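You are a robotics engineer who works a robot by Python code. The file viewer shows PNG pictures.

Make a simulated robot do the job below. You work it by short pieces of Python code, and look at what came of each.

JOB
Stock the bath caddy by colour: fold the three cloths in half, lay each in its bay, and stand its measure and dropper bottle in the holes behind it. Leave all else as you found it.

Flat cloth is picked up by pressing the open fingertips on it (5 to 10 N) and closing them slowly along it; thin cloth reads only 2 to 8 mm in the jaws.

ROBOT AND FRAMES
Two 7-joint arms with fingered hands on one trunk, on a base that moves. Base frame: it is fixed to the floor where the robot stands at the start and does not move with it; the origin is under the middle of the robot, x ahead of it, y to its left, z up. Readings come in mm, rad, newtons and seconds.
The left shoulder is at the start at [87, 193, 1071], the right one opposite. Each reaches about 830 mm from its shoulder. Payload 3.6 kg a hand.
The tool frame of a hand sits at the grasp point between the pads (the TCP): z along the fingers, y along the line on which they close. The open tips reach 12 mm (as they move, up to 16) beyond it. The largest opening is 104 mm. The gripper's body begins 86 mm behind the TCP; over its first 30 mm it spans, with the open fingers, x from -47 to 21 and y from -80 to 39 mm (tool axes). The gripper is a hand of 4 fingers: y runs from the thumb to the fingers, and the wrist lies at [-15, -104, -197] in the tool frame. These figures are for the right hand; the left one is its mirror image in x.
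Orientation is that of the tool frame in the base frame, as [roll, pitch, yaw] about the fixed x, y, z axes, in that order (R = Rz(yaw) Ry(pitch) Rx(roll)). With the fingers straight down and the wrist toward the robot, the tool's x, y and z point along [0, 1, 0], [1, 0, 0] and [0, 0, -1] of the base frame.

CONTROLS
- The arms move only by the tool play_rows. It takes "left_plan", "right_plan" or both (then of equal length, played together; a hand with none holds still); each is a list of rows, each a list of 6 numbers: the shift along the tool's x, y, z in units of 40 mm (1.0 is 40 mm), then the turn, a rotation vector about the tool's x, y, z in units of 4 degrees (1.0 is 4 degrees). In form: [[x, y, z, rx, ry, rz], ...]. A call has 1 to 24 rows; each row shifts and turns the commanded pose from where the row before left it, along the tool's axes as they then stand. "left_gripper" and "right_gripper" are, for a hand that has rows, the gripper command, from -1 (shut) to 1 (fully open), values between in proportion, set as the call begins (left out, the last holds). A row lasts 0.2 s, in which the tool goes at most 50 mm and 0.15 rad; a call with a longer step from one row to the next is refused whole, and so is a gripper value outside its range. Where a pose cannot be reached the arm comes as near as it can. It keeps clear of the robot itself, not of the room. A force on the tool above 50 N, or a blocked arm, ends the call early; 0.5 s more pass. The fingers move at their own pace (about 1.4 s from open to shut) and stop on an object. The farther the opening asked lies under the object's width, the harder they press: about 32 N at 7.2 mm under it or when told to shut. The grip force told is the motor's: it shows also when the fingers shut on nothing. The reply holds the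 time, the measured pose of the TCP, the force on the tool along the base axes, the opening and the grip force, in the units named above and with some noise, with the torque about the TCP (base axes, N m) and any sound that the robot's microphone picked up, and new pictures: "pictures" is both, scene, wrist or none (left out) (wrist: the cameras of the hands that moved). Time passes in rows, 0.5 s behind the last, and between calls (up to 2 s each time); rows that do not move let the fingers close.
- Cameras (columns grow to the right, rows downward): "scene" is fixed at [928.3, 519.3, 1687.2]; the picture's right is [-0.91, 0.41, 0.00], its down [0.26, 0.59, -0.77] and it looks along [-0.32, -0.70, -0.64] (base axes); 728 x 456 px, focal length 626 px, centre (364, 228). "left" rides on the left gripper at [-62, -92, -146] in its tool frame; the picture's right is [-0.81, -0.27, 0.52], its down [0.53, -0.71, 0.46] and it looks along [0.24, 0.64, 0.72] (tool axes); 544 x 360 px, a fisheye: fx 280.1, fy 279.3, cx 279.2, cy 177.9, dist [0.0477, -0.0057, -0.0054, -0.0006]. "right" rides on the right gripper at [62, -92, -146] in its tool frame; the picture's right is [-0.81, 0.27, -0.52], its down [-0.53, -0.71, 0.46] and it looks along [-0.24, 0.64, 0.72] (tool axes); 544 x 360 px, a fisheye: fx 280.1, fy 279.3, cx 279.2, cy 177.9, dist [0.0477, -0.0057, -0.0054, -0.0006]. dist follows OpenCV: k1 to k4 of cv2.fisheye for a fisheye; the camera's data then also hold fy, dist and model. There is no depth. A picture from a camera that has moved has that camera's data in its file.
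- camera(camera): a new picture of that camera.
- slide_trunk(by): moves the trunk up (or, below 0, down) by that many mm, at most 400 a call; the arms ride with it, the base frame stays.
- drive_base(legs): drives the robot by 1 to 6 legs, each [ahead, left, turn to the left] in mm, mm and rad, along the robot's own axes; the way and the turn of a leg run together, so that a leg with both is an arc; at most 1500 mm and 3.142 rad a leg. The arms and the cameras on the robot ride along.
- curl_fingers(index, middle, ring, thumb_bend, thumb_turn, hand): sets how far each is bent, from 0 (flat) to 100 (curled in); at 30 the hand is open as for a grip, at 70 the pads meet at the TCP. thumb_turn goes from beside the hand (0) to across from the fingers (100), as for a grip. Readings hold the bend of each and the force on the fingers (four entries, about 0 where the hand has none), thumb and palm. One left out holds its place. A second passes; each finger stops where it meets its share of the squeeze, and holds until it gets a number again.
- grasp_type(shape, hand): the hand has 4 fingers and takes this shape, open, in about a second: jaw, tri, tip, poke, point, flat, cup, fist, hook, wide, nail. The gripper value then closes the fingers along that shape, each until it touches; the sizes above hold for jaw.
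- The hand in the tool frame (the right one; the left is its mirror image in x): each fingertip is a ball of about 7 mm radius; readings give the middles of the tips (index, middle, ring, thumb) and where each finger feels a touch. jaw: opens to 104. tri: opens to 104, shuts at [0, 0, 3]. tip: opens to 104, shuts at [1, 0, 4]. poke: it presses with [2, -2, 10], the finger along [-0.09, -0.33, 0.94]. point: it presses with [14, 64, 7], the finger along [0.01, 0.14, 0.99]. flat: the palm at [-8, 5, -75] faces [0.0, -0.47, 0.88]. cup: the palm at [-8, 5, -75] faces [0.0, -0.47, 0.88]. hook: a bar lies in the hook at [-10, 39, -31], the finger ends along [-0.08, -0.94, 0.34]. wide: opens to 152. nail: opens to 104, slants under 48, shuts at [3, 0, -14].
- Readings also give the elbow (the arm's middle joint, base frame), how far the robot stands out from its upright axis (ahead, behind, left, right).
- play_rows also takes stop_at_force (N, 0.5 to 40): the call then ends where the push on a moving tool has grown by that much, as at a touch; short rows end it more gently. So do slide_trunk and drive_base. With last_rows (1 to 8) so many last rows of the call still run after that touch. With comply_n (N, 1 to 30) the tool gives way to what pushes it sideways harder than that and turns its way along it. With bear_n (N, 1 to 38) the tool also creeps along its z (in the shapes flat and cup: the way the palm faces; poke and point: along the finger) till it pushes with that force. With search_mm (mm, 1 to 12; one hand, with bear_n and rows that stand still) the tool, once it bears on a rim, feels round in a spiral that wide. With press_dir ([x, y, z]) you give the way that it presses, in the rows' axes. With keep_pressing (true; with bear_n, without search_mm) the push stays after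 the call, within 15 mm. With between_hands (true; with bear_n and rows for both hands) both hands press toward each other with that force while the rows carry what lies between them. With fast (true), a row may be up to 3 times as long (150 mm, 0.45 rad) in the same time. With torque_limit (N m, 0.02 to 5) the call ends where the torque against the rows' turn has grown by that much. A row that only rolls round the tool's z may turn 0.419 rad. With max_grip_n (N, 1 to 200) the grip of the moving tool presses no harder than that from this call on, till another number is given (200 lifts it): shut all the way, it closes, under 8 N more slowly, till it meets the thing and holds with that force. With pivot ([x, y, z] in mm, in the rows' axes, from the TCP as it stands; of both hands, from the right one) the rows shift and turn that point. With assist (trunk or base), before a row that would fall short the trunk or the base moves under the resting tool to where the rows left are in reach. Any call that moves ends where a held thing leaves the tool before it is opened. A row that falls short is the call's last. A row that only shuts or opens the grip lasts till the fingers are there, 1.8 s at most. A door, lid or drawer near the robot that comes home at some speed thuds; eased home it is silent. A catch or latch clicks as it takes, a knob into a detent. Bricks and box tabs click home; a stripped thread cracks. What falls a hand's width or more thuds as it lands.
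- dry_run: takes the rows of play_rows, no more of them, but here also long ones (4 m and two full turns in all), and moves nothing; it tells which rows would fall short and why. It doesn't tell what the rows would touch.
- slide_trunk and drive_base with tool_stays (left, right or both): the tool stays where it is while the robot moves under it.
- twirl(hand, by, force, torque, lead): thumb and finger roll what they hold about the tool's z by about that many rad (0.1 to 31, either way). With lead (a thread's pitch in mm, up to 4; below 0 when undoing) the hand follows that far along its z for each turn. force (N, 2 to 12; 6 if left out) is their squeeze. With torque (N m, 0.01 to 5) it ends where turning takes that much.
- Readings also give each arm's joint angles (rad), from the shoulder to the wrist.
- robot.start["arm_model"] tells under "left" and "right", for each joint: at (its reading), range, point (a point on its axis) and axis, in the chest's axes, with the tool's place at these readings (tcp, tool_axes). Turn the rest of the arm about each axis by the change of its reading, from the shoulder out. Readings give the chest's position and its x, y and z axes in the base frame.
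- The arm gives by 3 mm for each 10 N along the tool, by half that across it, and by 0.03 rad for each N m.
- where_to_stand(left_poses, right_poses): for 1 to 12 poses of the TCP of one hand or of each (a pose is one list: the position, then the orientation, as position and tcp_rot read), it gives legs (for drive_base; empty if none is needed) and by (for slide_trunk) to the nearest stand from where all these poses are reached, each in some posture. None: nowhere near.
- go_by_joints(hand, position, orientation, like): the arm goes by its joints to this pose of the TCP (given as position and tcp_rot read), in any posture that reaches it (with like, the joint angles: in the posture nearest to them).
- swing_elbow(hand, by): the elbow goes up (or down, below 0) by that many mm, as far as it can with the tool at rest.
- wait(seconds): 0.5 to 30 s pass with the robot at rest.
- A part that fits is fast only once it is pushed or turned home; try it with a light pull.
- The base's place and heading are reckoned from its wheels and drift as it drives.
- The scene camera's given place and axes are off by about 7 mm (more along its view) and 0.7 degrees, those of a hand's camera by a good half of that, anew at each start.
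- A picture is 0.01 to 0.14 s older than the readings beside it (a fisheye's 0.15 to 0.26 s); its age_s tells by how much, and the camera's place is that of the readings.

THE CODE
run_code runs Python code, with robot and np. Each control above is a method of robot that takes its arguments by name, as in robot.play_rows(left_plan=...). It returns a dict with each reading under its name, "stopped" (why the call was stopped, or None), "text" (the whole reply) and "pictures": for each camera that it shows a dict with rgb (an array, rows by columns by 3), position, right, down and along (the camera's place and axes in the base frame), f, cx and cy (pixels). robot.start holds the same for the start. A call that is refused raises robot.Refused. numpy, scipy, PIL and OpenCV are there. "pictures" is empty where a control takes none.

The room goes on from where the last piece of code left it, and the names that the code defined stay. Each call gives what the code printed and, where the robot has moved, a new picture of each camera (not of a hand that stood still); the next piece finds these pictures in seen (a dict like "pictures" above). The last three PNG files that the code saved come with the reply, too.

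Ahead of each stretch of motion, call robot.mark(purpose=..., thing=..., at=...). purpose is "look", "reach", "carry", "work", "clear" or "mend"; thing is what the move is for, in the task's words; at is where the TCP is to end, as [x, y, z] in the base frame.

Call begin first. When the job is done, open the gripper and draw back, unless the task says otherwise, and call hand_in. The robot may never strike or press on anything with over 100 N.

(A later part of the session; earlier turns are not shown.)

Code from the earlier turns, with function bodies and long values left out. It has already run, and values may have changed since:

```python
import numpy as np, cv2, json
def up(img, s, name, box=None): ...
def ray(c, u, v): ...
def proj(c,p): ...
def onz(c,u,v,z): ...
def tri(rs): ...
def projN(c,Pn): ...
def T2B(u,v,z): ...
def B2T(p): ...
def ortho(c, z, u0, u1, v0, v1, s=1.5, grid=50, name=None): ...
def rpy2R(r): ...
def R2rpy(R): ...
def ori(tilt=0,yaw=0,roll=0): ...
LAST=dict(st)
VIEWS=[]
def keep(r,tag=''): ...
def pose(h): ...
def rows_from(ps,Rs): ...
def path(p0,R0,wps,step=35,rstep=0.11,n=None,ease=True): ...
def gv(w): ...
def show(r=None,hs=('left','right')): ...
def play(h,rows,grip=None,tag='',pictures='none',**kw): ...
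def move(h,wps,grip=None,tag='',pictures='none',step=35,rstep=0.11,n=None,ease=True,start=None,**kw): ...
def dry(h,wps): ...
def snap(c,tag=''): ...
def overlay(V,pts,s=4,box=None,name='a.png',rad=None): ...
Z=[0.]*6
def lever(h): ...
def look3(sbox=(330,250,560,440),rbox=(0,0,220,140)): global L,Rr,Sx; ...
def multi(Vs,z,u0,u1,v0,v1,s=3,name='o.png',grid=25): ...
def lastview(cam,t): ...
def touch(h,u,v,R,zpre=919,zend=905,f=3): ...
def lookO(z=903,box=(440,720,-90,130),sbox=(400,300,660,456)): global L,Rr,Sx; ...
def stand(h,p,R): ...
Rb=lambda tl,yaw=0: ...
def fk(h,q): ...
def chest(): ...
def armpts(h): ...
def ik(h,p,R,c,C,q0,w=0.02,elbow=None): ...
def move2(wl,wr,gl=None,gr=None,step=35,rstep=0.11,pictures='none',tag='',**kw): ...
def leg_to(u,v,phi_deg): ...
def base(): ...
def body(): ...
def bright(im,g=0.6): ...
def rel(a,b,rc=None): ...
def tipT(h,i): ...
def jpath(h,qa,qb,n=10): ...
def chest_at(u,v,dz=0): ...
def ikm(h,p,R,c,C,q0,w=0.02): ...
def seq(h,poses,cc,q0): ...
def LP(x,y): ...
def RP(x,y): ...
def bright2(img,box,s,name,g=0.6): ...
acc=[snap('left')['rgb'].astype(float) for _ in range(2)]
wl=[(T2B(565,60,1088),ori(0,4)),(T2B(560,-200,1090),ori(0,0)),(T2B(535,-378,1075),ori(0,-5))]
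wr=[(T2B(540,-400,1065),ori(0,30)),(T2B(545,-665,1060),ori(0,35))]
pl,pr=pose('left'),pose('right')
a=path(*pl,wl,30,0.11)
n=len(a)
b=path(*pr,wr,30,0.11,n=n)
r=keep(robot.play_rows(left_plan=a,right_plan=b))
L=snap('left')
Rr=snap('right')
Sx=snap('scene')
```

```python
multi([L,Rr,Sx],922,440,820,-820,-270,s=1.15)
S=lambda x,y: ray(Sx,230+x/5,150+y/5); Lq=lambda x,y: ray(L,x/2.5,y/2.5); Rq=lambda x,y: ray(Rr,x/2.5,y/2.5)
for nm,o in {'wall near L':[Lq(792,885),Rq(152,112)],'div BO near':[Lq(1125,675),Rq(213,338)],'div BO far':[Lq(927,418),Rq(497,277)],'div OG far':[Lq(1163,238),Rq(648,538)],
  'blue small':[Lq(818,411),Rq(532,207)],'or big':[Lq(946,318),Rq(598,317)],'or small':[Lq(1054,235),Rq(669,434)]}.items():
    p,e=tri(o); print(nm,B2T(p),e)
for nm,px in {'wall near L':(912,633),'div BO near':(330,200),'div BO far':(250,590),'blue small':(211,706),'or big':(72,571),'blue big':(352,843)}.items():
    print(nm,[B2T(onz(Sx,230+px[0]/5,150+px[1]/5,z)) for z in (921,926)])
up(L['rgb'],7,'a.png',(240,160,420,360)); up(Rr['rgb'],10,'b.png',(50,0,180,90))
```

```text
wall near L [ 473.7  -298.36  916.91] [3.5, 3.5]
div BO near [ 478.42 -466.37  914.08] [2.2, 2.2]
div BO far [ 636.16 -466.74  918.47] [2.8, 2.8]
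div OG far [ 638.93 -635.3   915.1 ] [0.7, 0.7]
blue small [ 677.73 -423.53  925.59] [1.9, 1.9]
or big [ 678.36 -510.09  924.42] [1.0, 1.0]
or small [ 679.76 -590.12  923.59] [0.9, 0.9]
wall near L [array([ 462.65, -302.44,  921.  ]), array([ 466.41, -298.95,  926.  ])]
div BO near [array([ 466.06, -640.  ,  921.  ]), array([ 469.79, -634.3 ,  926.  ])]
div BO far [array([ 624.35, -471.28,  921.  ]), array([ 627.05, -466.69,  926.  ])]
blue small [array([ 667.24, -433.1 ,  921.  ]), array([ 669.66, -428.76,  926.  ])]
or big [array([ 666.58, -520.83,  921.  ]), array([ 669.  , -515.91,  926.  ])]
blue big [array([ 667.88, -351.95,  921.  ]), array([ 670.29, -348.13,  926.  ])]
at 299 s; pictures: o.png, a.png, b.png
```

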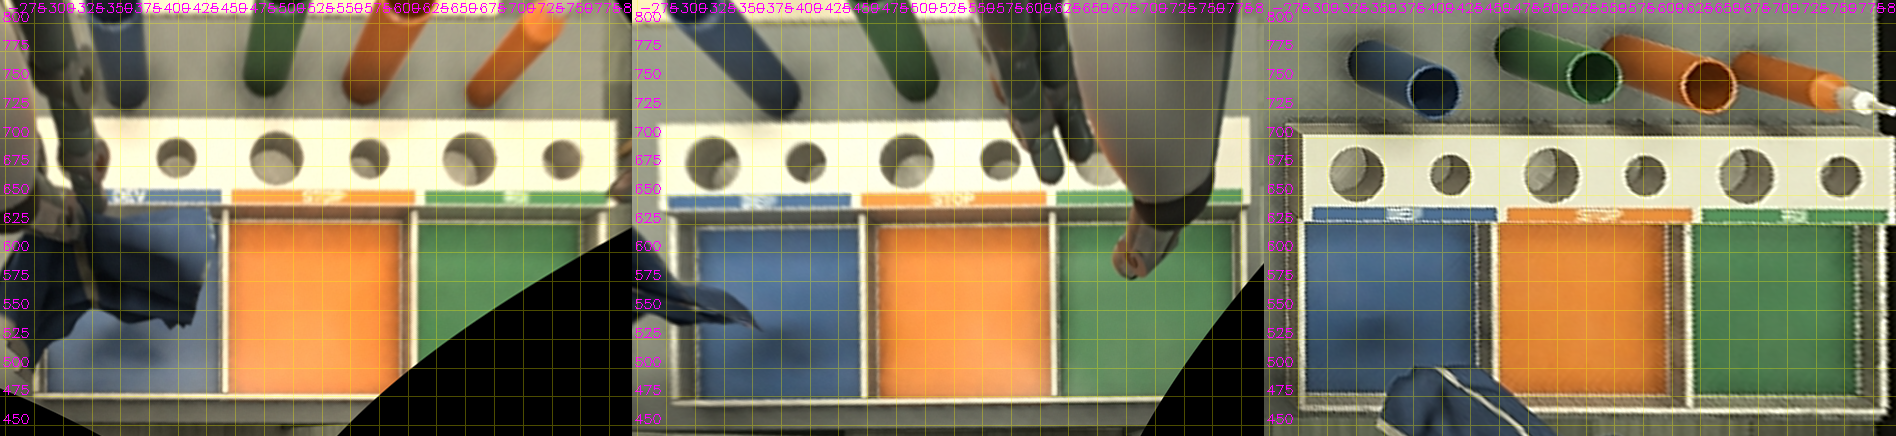

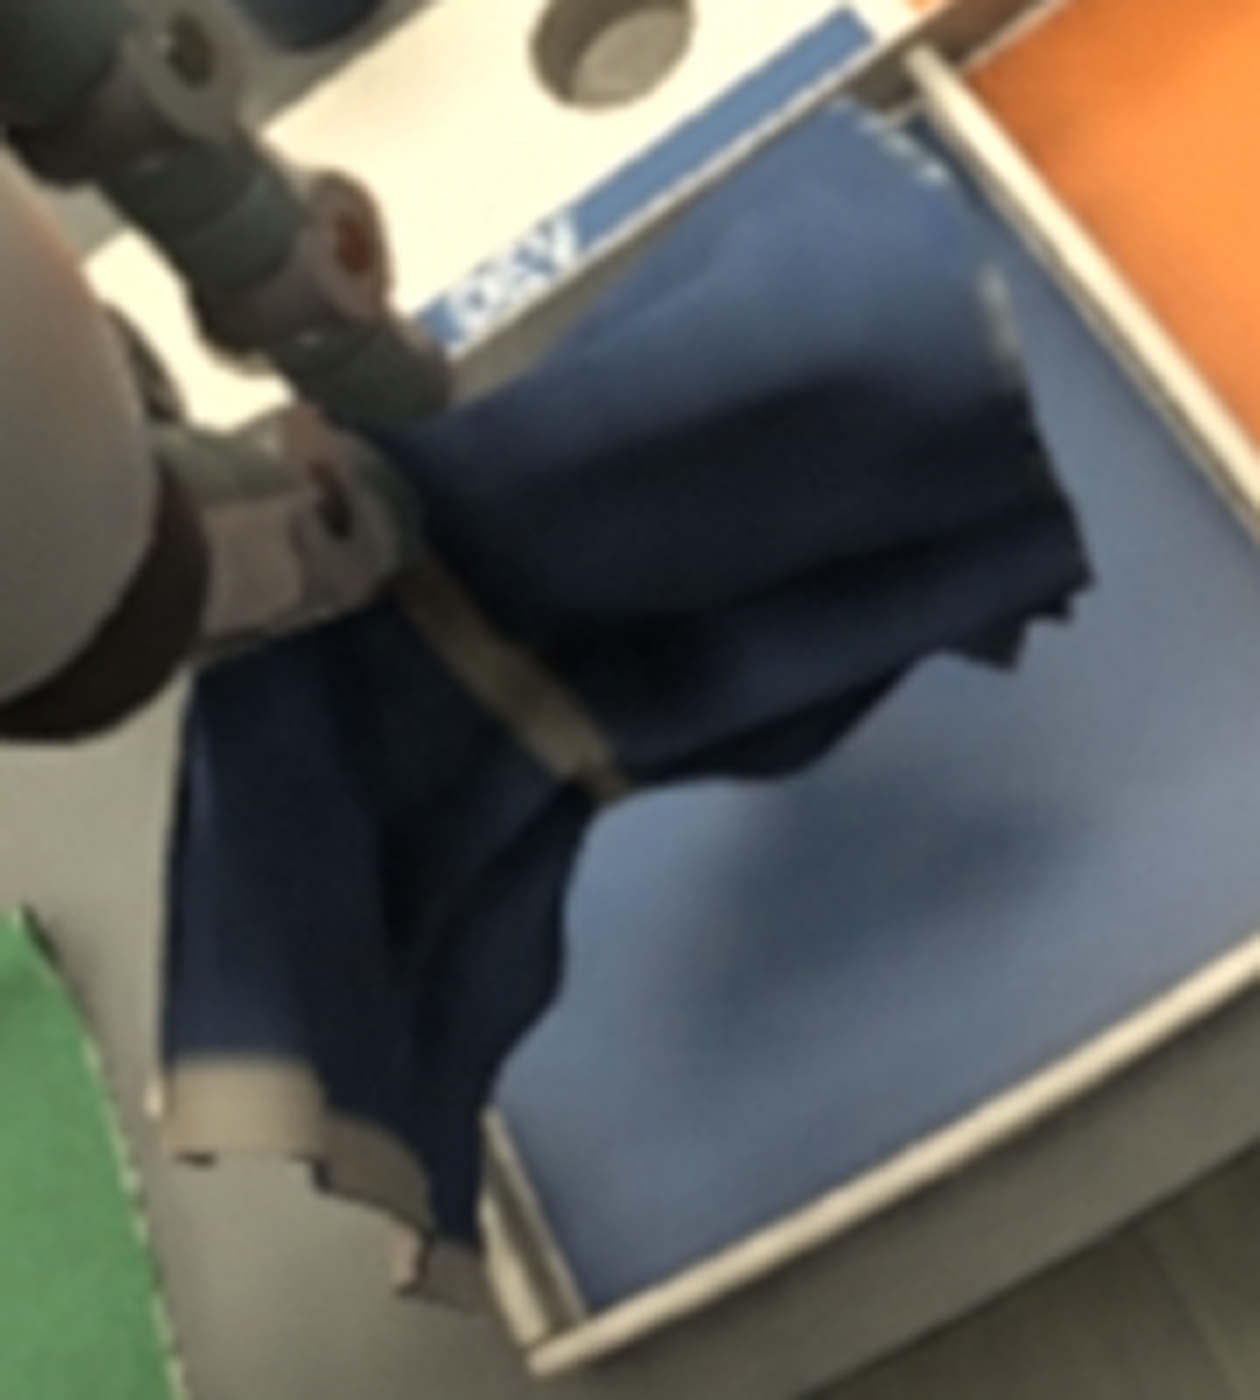

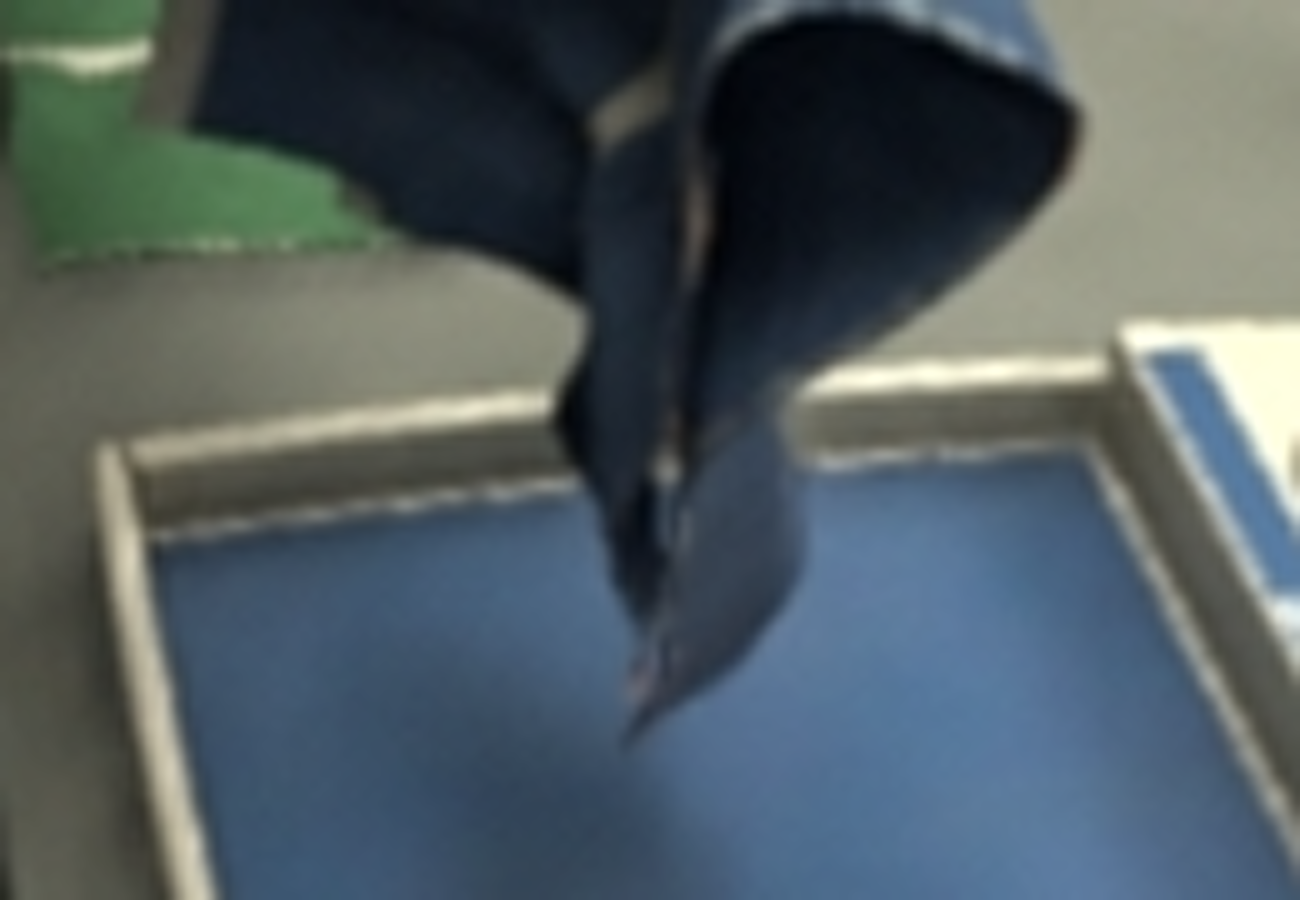

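```python
SOFF=T2B(8.5,4.5,0)
def Sc(V):
    W=dict(V); W['position']=np.array(V['position'])+SOFF; return W
Sx2=Sc(Sx)
S=lambda x,y: ray(Sx2,230+x/5,150+y/5); L7=lambda x,y: ray(L,240+x/7,160+y/7); R10=lambda x,y: ray(Rr,50+x/10,y/10)
tc=B2T(pose('left')[0])
for nm,o in {'lowerL a':[S(810,520),L7(480,1310)],'lowerL b':[S(810,520),L7(400,1285)],'lowerL R':[S(810,520),R10(345,190)],
 'upperL a':[S(852,418),L7(480,1310)],'upperL b':[S(852,418),L7(400,1285)],'upperL R':[S(852,418),R10(140,125)],
 'foldL':[S(795,172),L7(175,1150)],'stripe low':[S(610,503),L7(615,795)],'stripe up':[L7(590,770),R10(610,135)],
 'R1':[L7(1095,580),R10(628,742)],'R2':[L7(1070,615),R10(628,742)],'R3':[L7(1010,665),R10(628,742)],'R1b':[L7(1095,580),R10(660,480)],'R1c':[L7(1095,580),R10(560,420)],
 'foldR':[L7(835,100),R10(1080,120),S(470,215)]}.items():
    p,e=tri(o); print(nm,np.round(B2T(p)-tc),e)
```

```text
lowerL a [ -51.   55. -109.] [8.9, 8.9]
lowerL b [ -45.   60. -102.] [8.5, 8.5]
lowerL R [ -40.   54. -105.] [0.1, 0.1]
upperL a [-64.  47. -78.] [0.7, 0.7]
upperL b [-58.  52. -71.] [1.0, 1.0]
upperL R [-69.  42. -84.] [0.2, 0.2]
foldL [-56.  23.  15.] [0.4, 0.4]
stripe low [   0.    6. -107.] [6.4, 6.4]
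stripe up [-18.   1. -64.] [1.4, 1.4]
R1 [ -21.  -59. -104.] [3.2, 3.2]
R2 [ -20.  -54. -109.] [2.2, 2.2]
R3 [ -17.  -43. -120.] [1.5, 1.5]
R1b [-27. -58. -69.] [2.1, 2.1]
R1c [-34. -58. -59.] [2.1, 2.1]
foldR [  9. -64. -20.] [1.5, 1.5, 0.3]
at 299 s; pictures: none, as the robot has not moved
```

```python
wp=[(T2B(511,-386,1040),ori(-2,-16)),(T2B(508,-386,1016),ori(-4,-16)),(T2B(545,-385,970),ori(-14,-9))]
p,R=pose('left'); rows=path(p,R,wp+[(T2B(598,-385,926),ori(-28,0))],16,0.08,None,True); print(len(rows),robot.dry_run(left_plan=rows)['text'].split('\n')[0])
robot.mark(purpose="carry",thing="blue cloth",at=list(map(float,T2B(598,-385,926))))
r=move('left',wp,step=16,rstep=0.08); show(r,['left'])
def lookB(box=(460,660,-490,-280),z=907,sbox=(230,150,500,370)):
    global L,Rr,Sx
    L=snap('left'); Rr=snap('right'); Sx=snap('scene')
    up(L['rgb'],2.5,'a.png'); up(Sx['rgb'],5,'c.png',sbox); multi([L,Rr,Sc(Sx)],z,*box,s=2.8)
lookB()
```

```text
15 every row is in reach
left T [ 545.42 -386.11  970.5 ] z [-24.   4. -97.] y [ 96. -14. -25.] F [-0.11 -0.38 -0.3 ] w 0.0 gf 20.1 ff [0.1, 0.0, 0.0, 0.1, 0.1, 0.0]
at 303 s; pictures: scene, left, a.png, c.png, o.png
```

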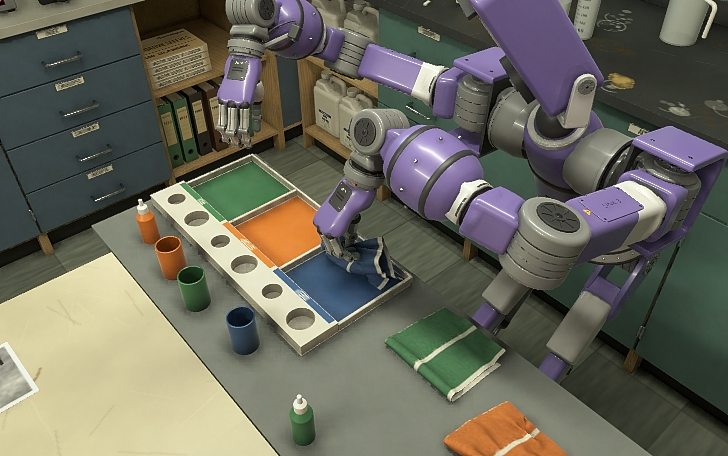

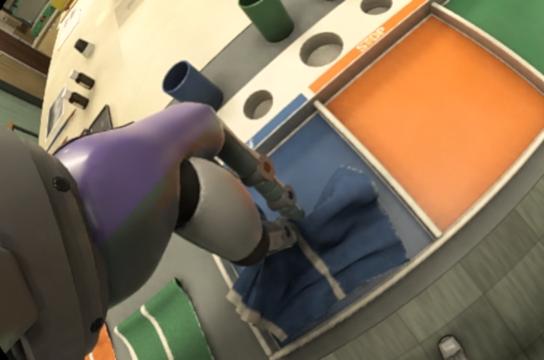

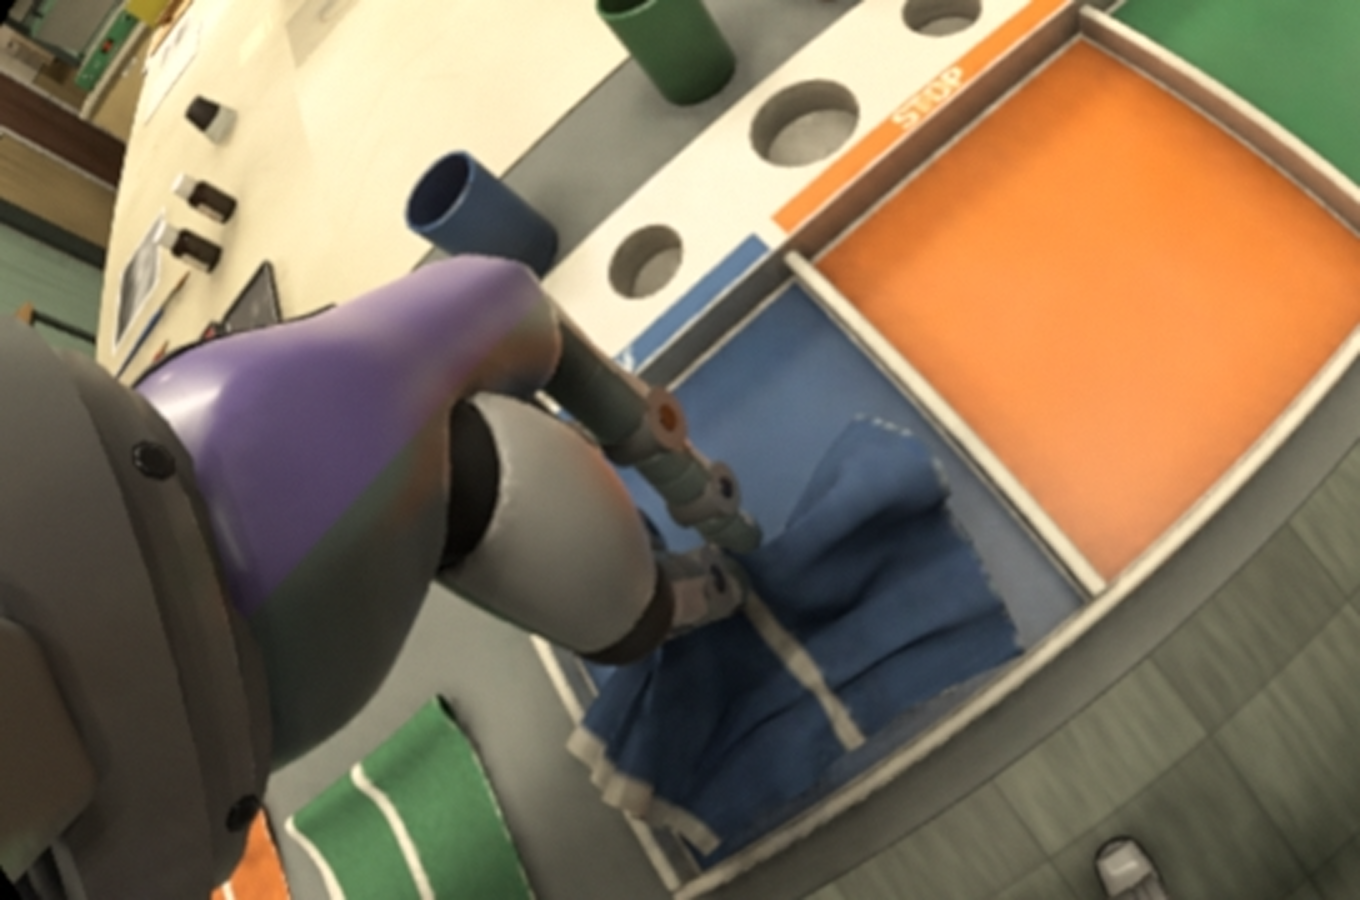

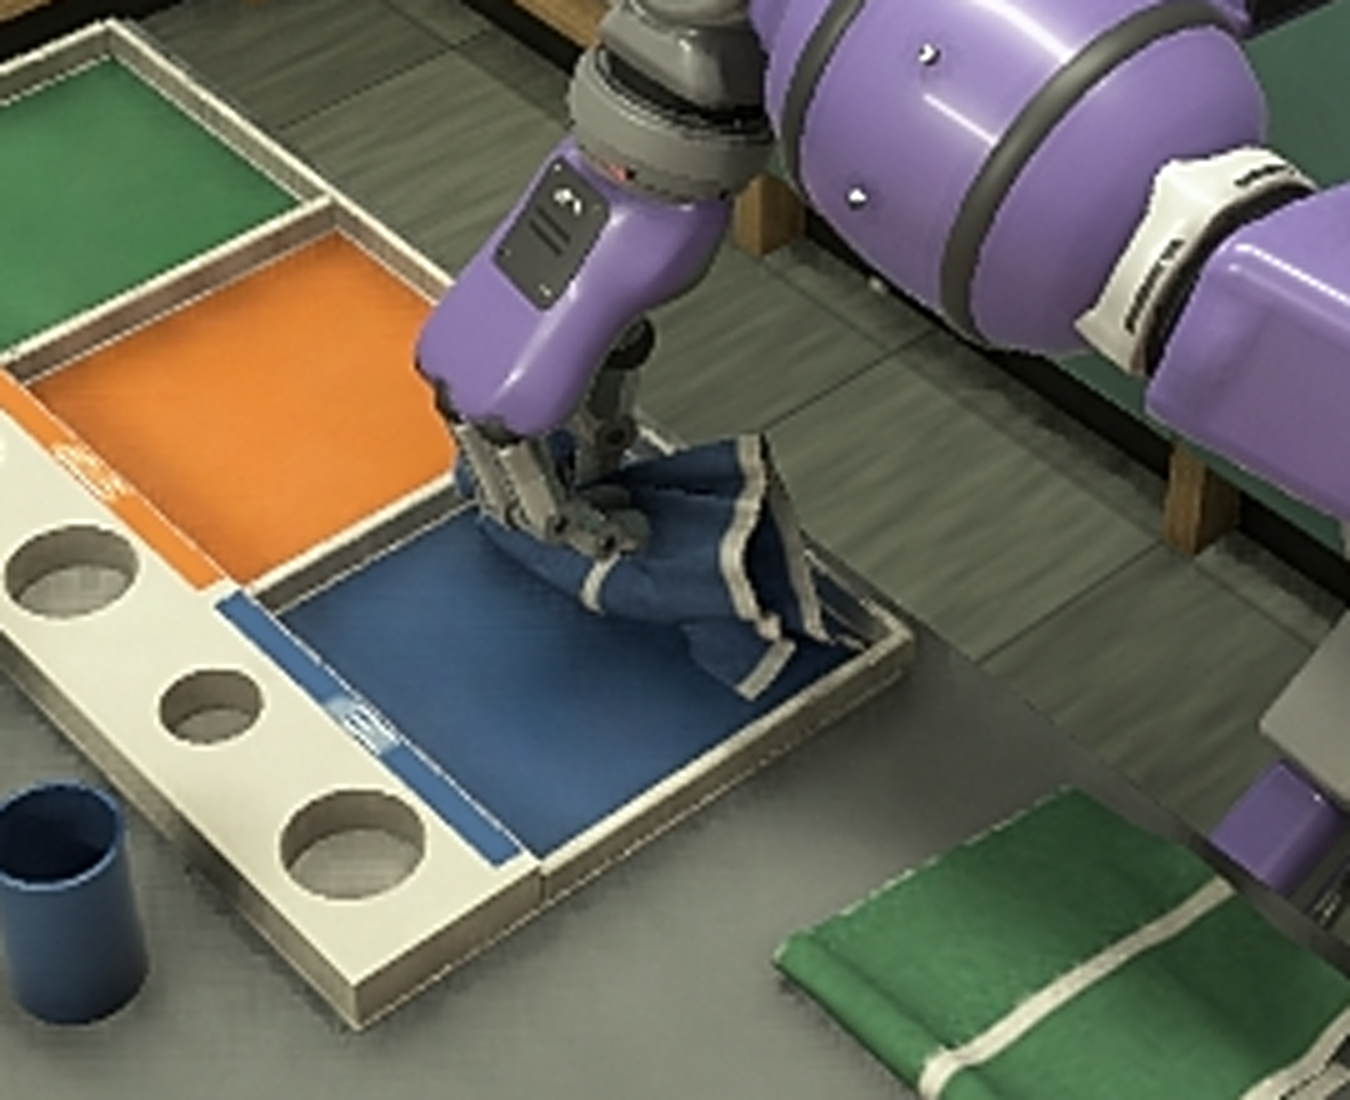

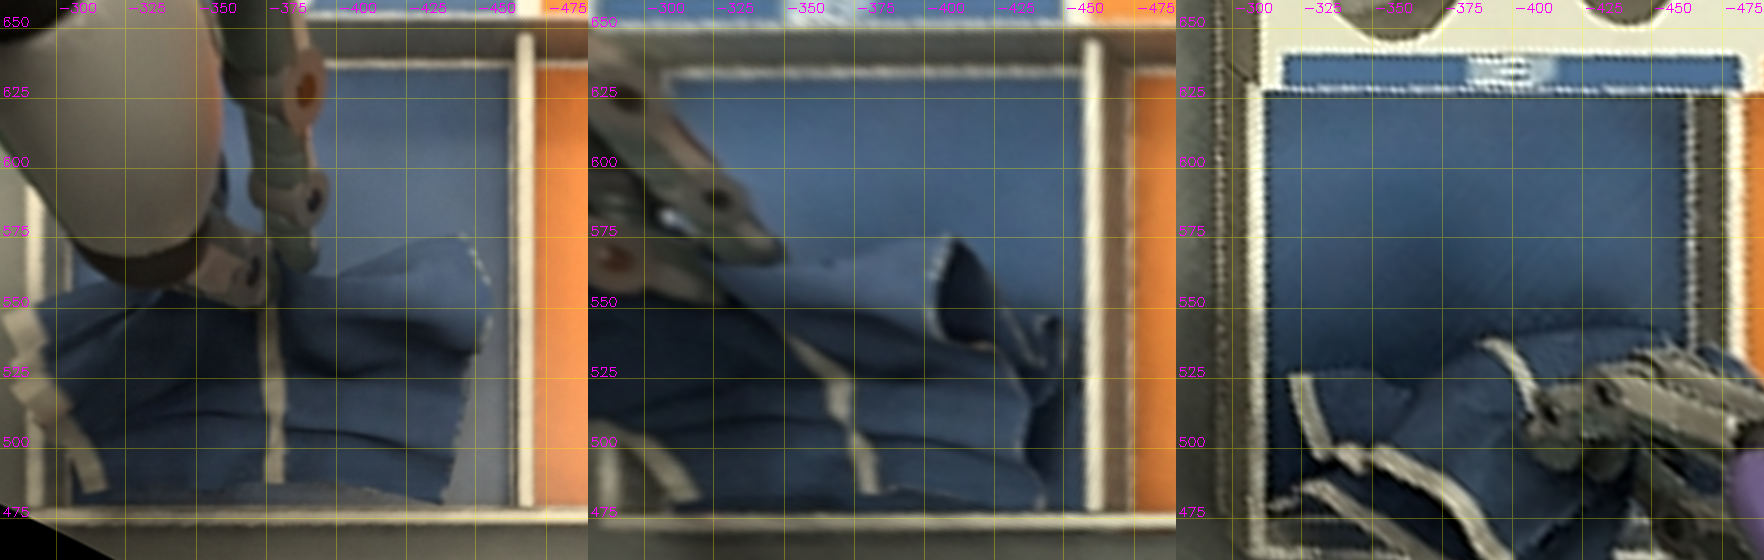

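```python
robot.mark(purpose="mend",thing="blue cloth",at=list(map(float,T2B(495,-386,1042))))
r=move('left',[(T2B(530,-386,1010),ori(-8,-10)),(T2B(497,-386,1043),ori(-2,-12))],step=16,rstep=0.08); show(r,['left']); print(LAST['left_fingertips'])
lookB(); up(Rr['rgb'],8,'b.png',(30,0,190,110))
```

```text
left T [ 494.93 -384.31 1043.1 ] z [  -3.    1. -100.] y [ 98. -21.  -3.] F [-0.38  0.11 -0.4 ] w 0.0 gf 19.8 ff [0.1, 0.0, 0.0, 0.0, 0.0, 0.0]
[[-12.7, 6.3, 4.8], [11.3, -0.6, 1.6], [27.9, 0.4, 0.3], [-2.8, -5.2, 2.2]]
at 305 s; pictures: scene, left, c.png, o.png, b.png
```

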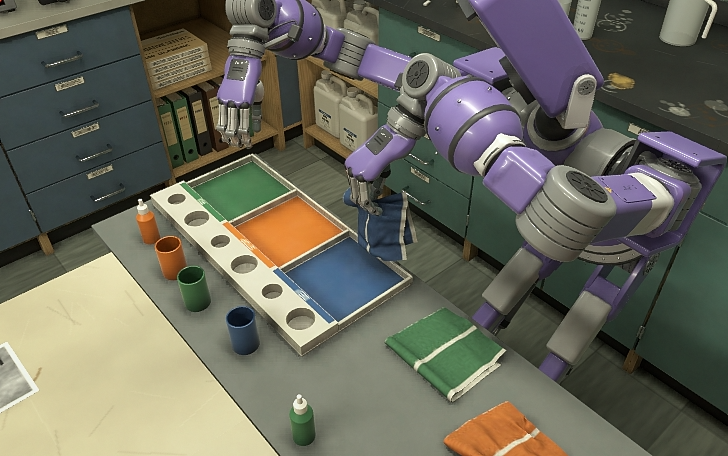

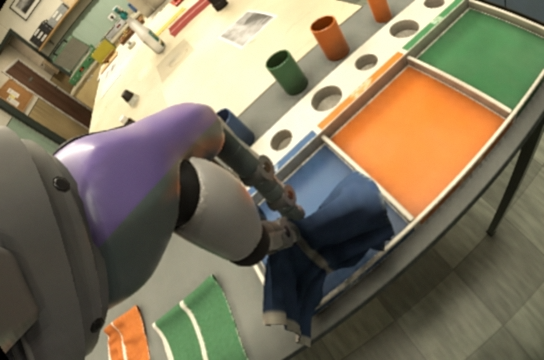

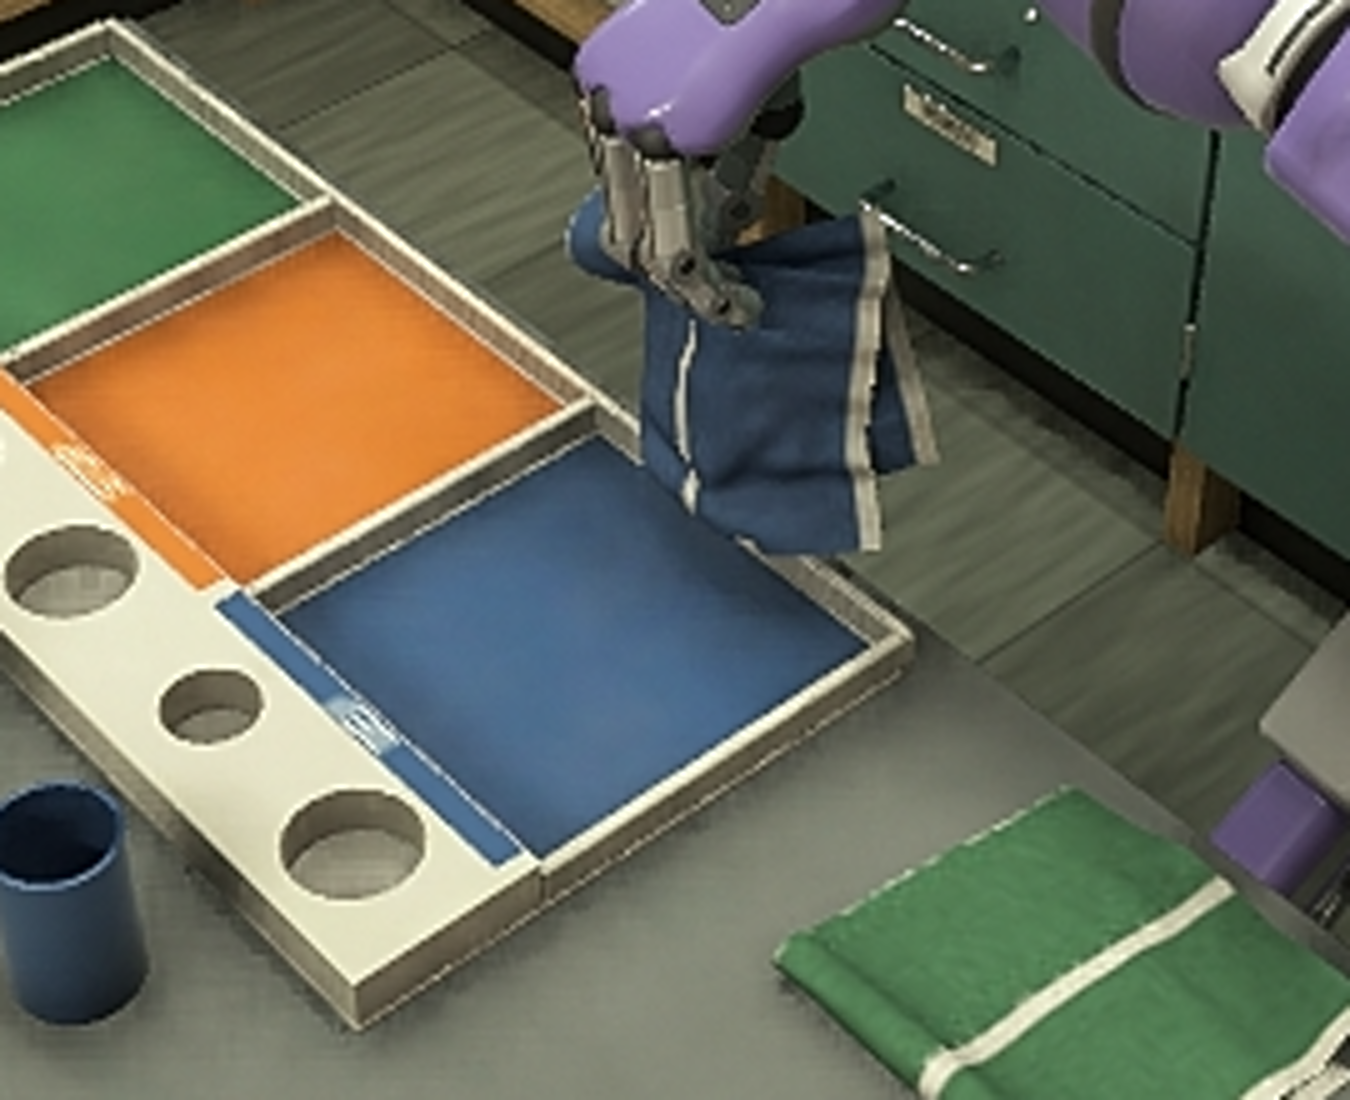

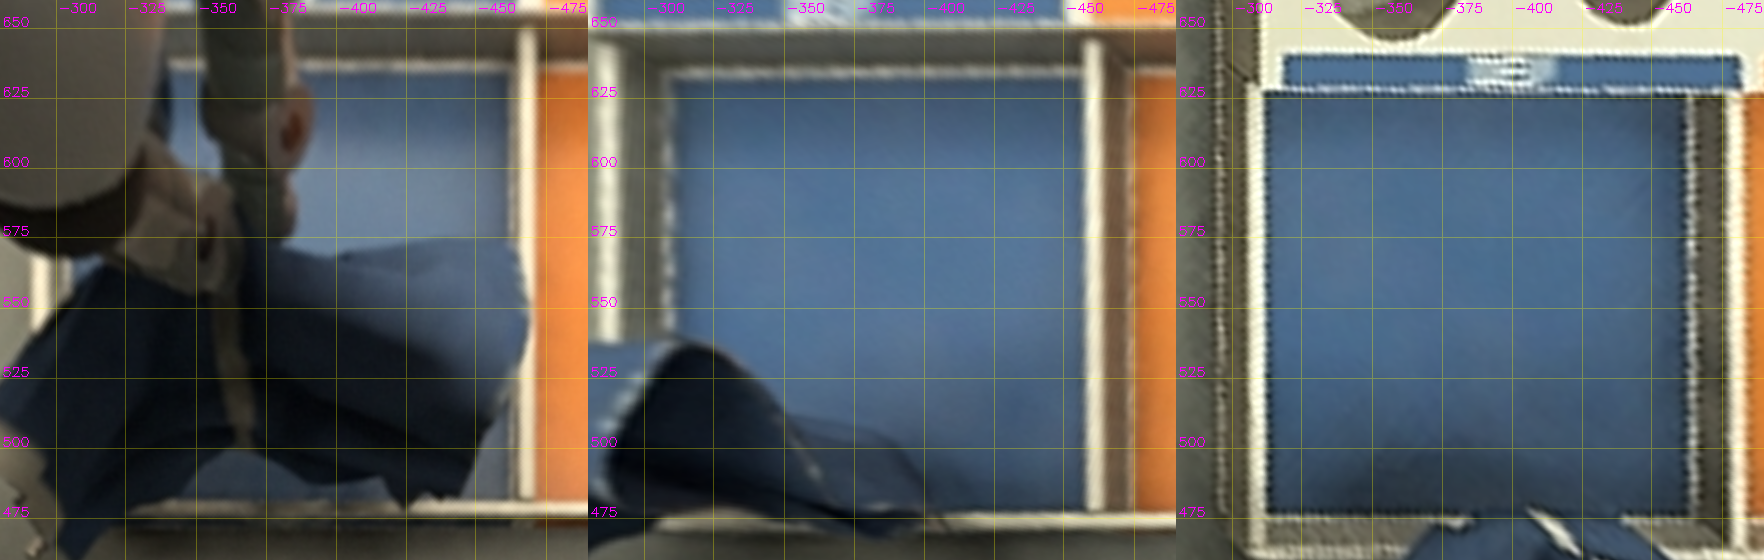

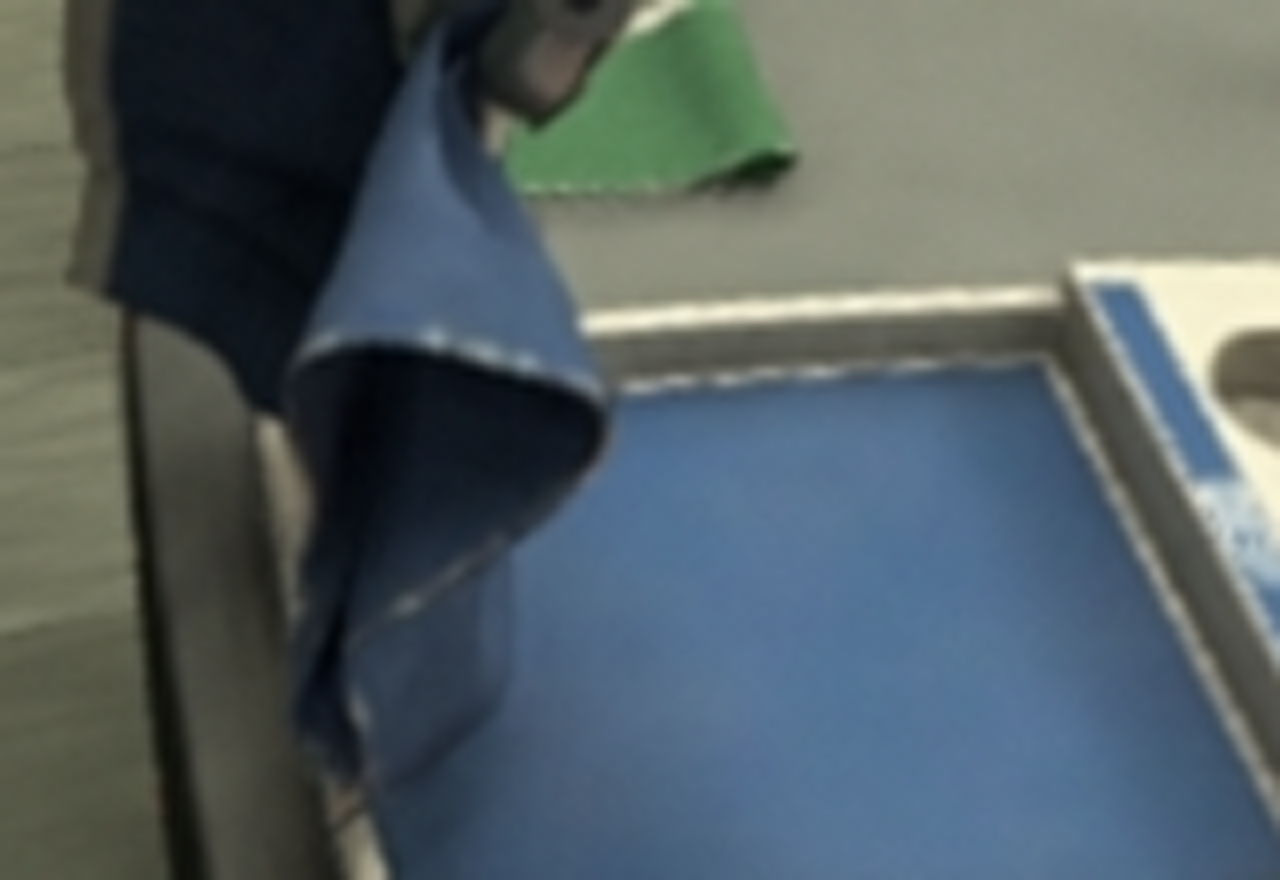

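```python
wp=[(T2B(470,-387,1038),ori(-2,-12)),(T2B(469,-387,1019),ori(-3,-12)),(T2B(505,-387,1009),ori(-9,-11)),(T2B(540,-387,988),ori(-16,-8)),(T2B(566,-387,960),ori(-22,-4))]
p,R=pose('left'); rows=path(p,R,wp,14,0.08,None,True); t=robot.dry_run(left_plan=rows)['text'].split('\n')[0]; print(len(rows),t)
if 'every' in t:
    robot.mark(purpose="carry",thing="blue cloth",at=list(map(float,T2B(590,-386,927))))
    r=play('left',rows); show(r,['left'])
    lookB(); up(Rr['rgb'],8,'b.png',(30,0,190,110))
```

```text
14 every row is in reach
left T [ 567.23 -387.19  957.9 ] z [-37.   2. -93.] y [ 93.  -7. -37.] F [ 0.49  0.59 -0.6 ] w 0.0 gf 19.9 ff [0.0, 0.1, 0.1, 0.0, 0.0, 0.0]
at 308 s; pictures: scene, left, c.png, o.png, b.png
```

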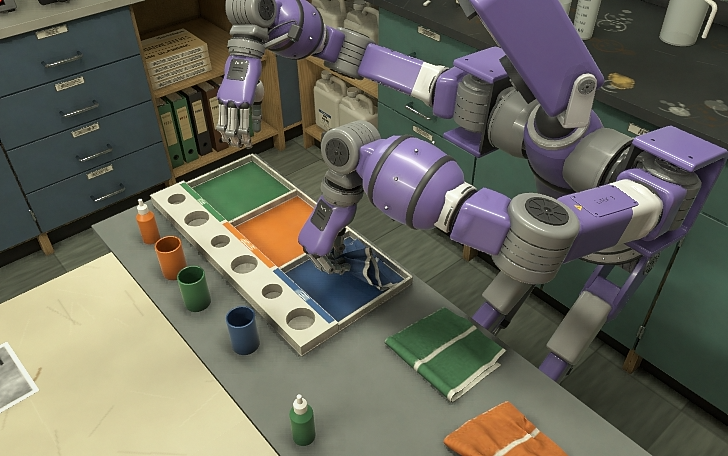

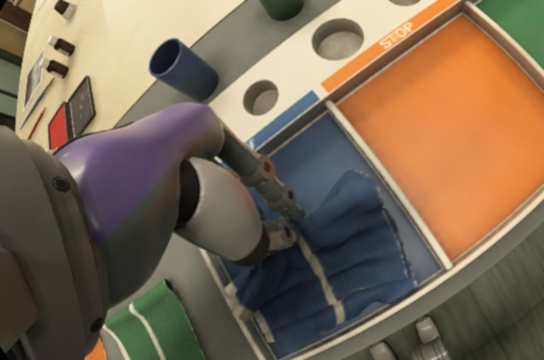

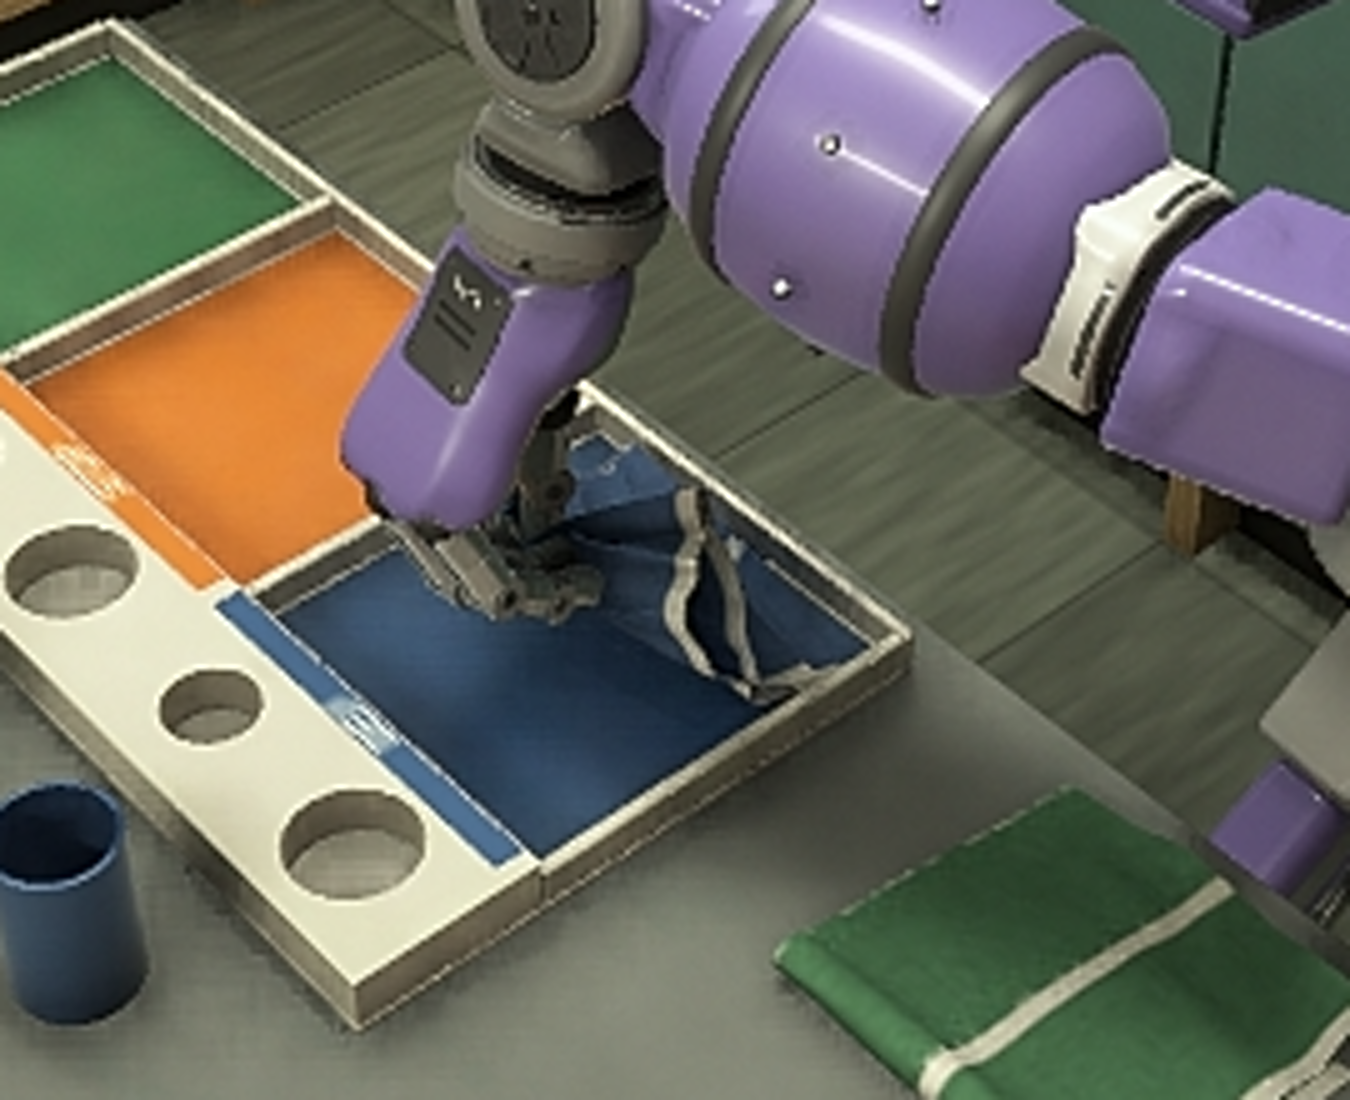

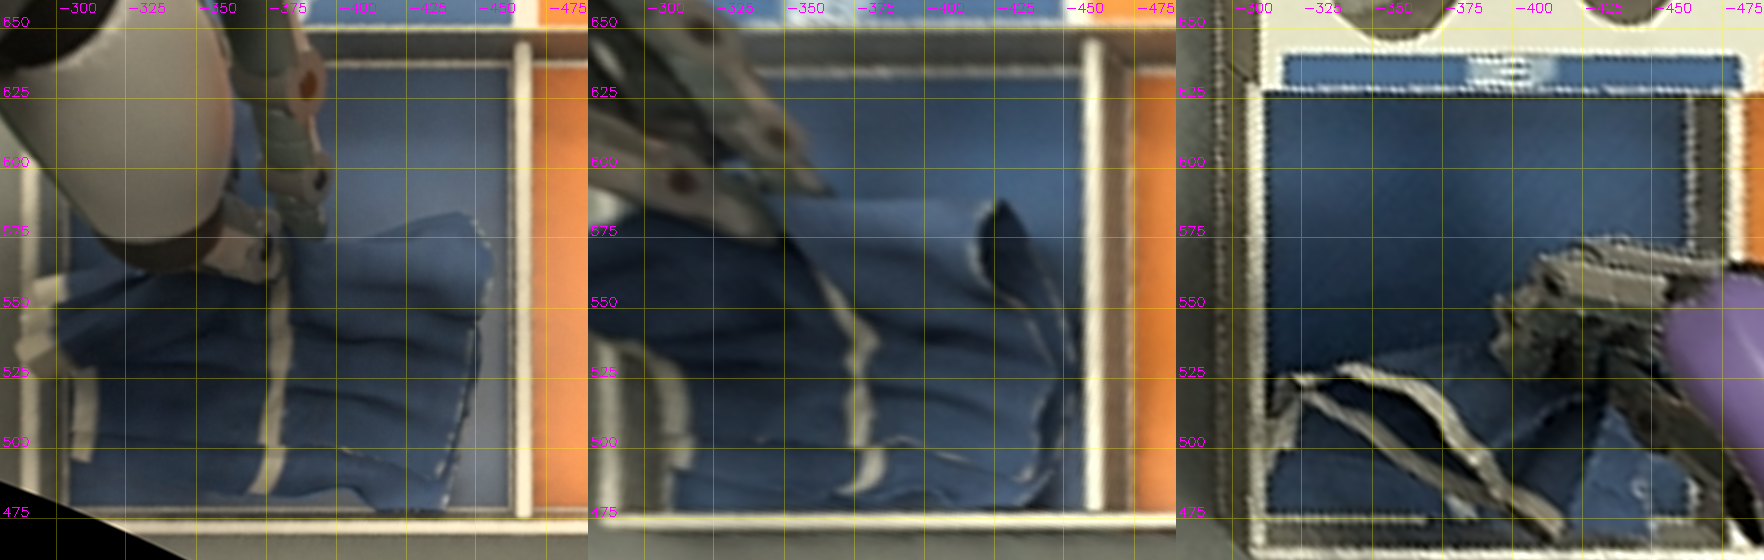

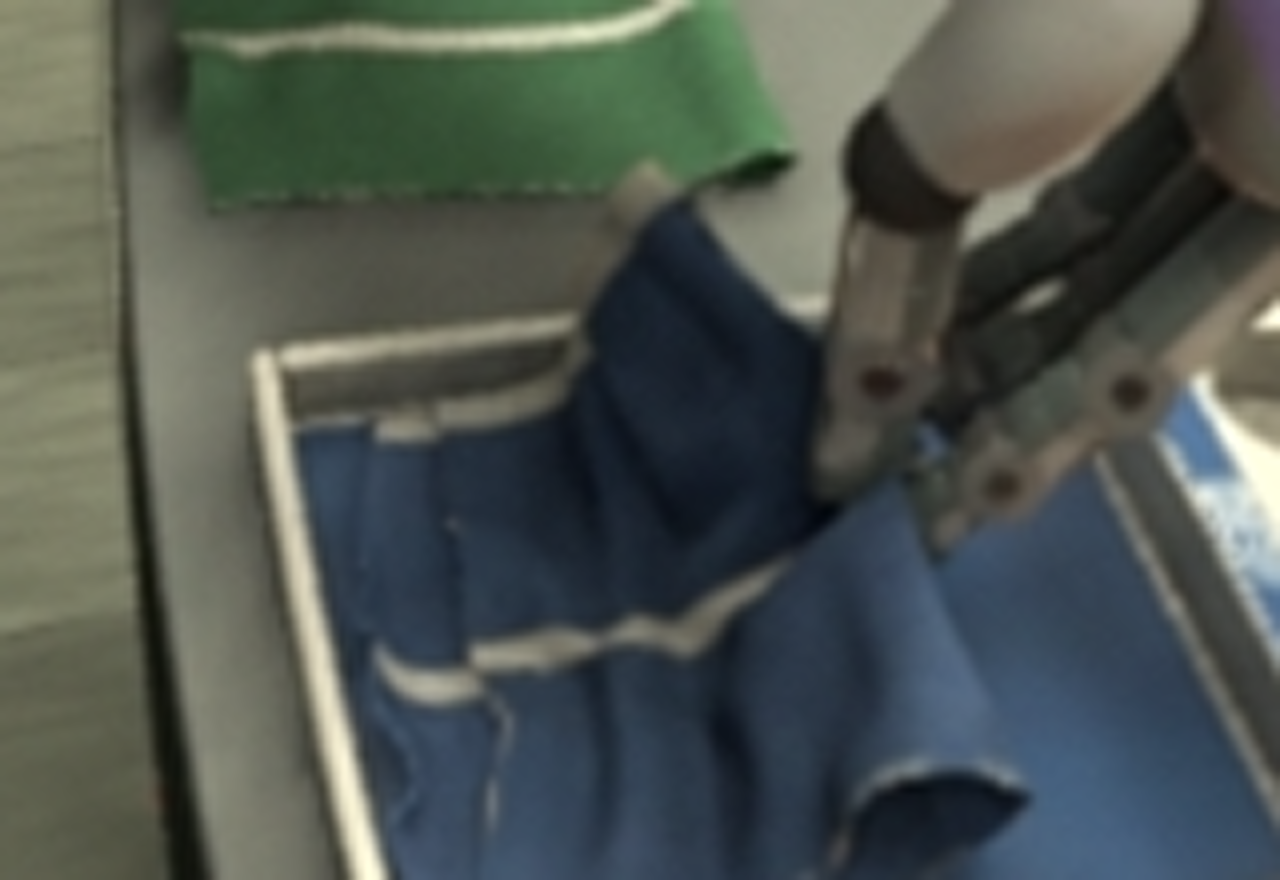

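```python
r=move('left',[(T2B(584,-388,940),ori(-25,-3)),(T2B(597,-389,926),ori(-28,-2))],step=10,rstep=0.08); show(r,['left'])
lookB(); up(Rr['rgb'],8,'b.png',(30,10,200,150))
```

```text
left T [ 596.12 -389.33  925.5 ] z [-47.   2. -88.] y [ 88.  -3. -47.] F [-0.84 -0.38  0.  ] w 0.0 gf 19.7 ff [0.0, 0.0, 0.1, 0.0, 0.0, 0.0]
at 311 s; pictures: scene, left, c.png, o.png, b.png
```

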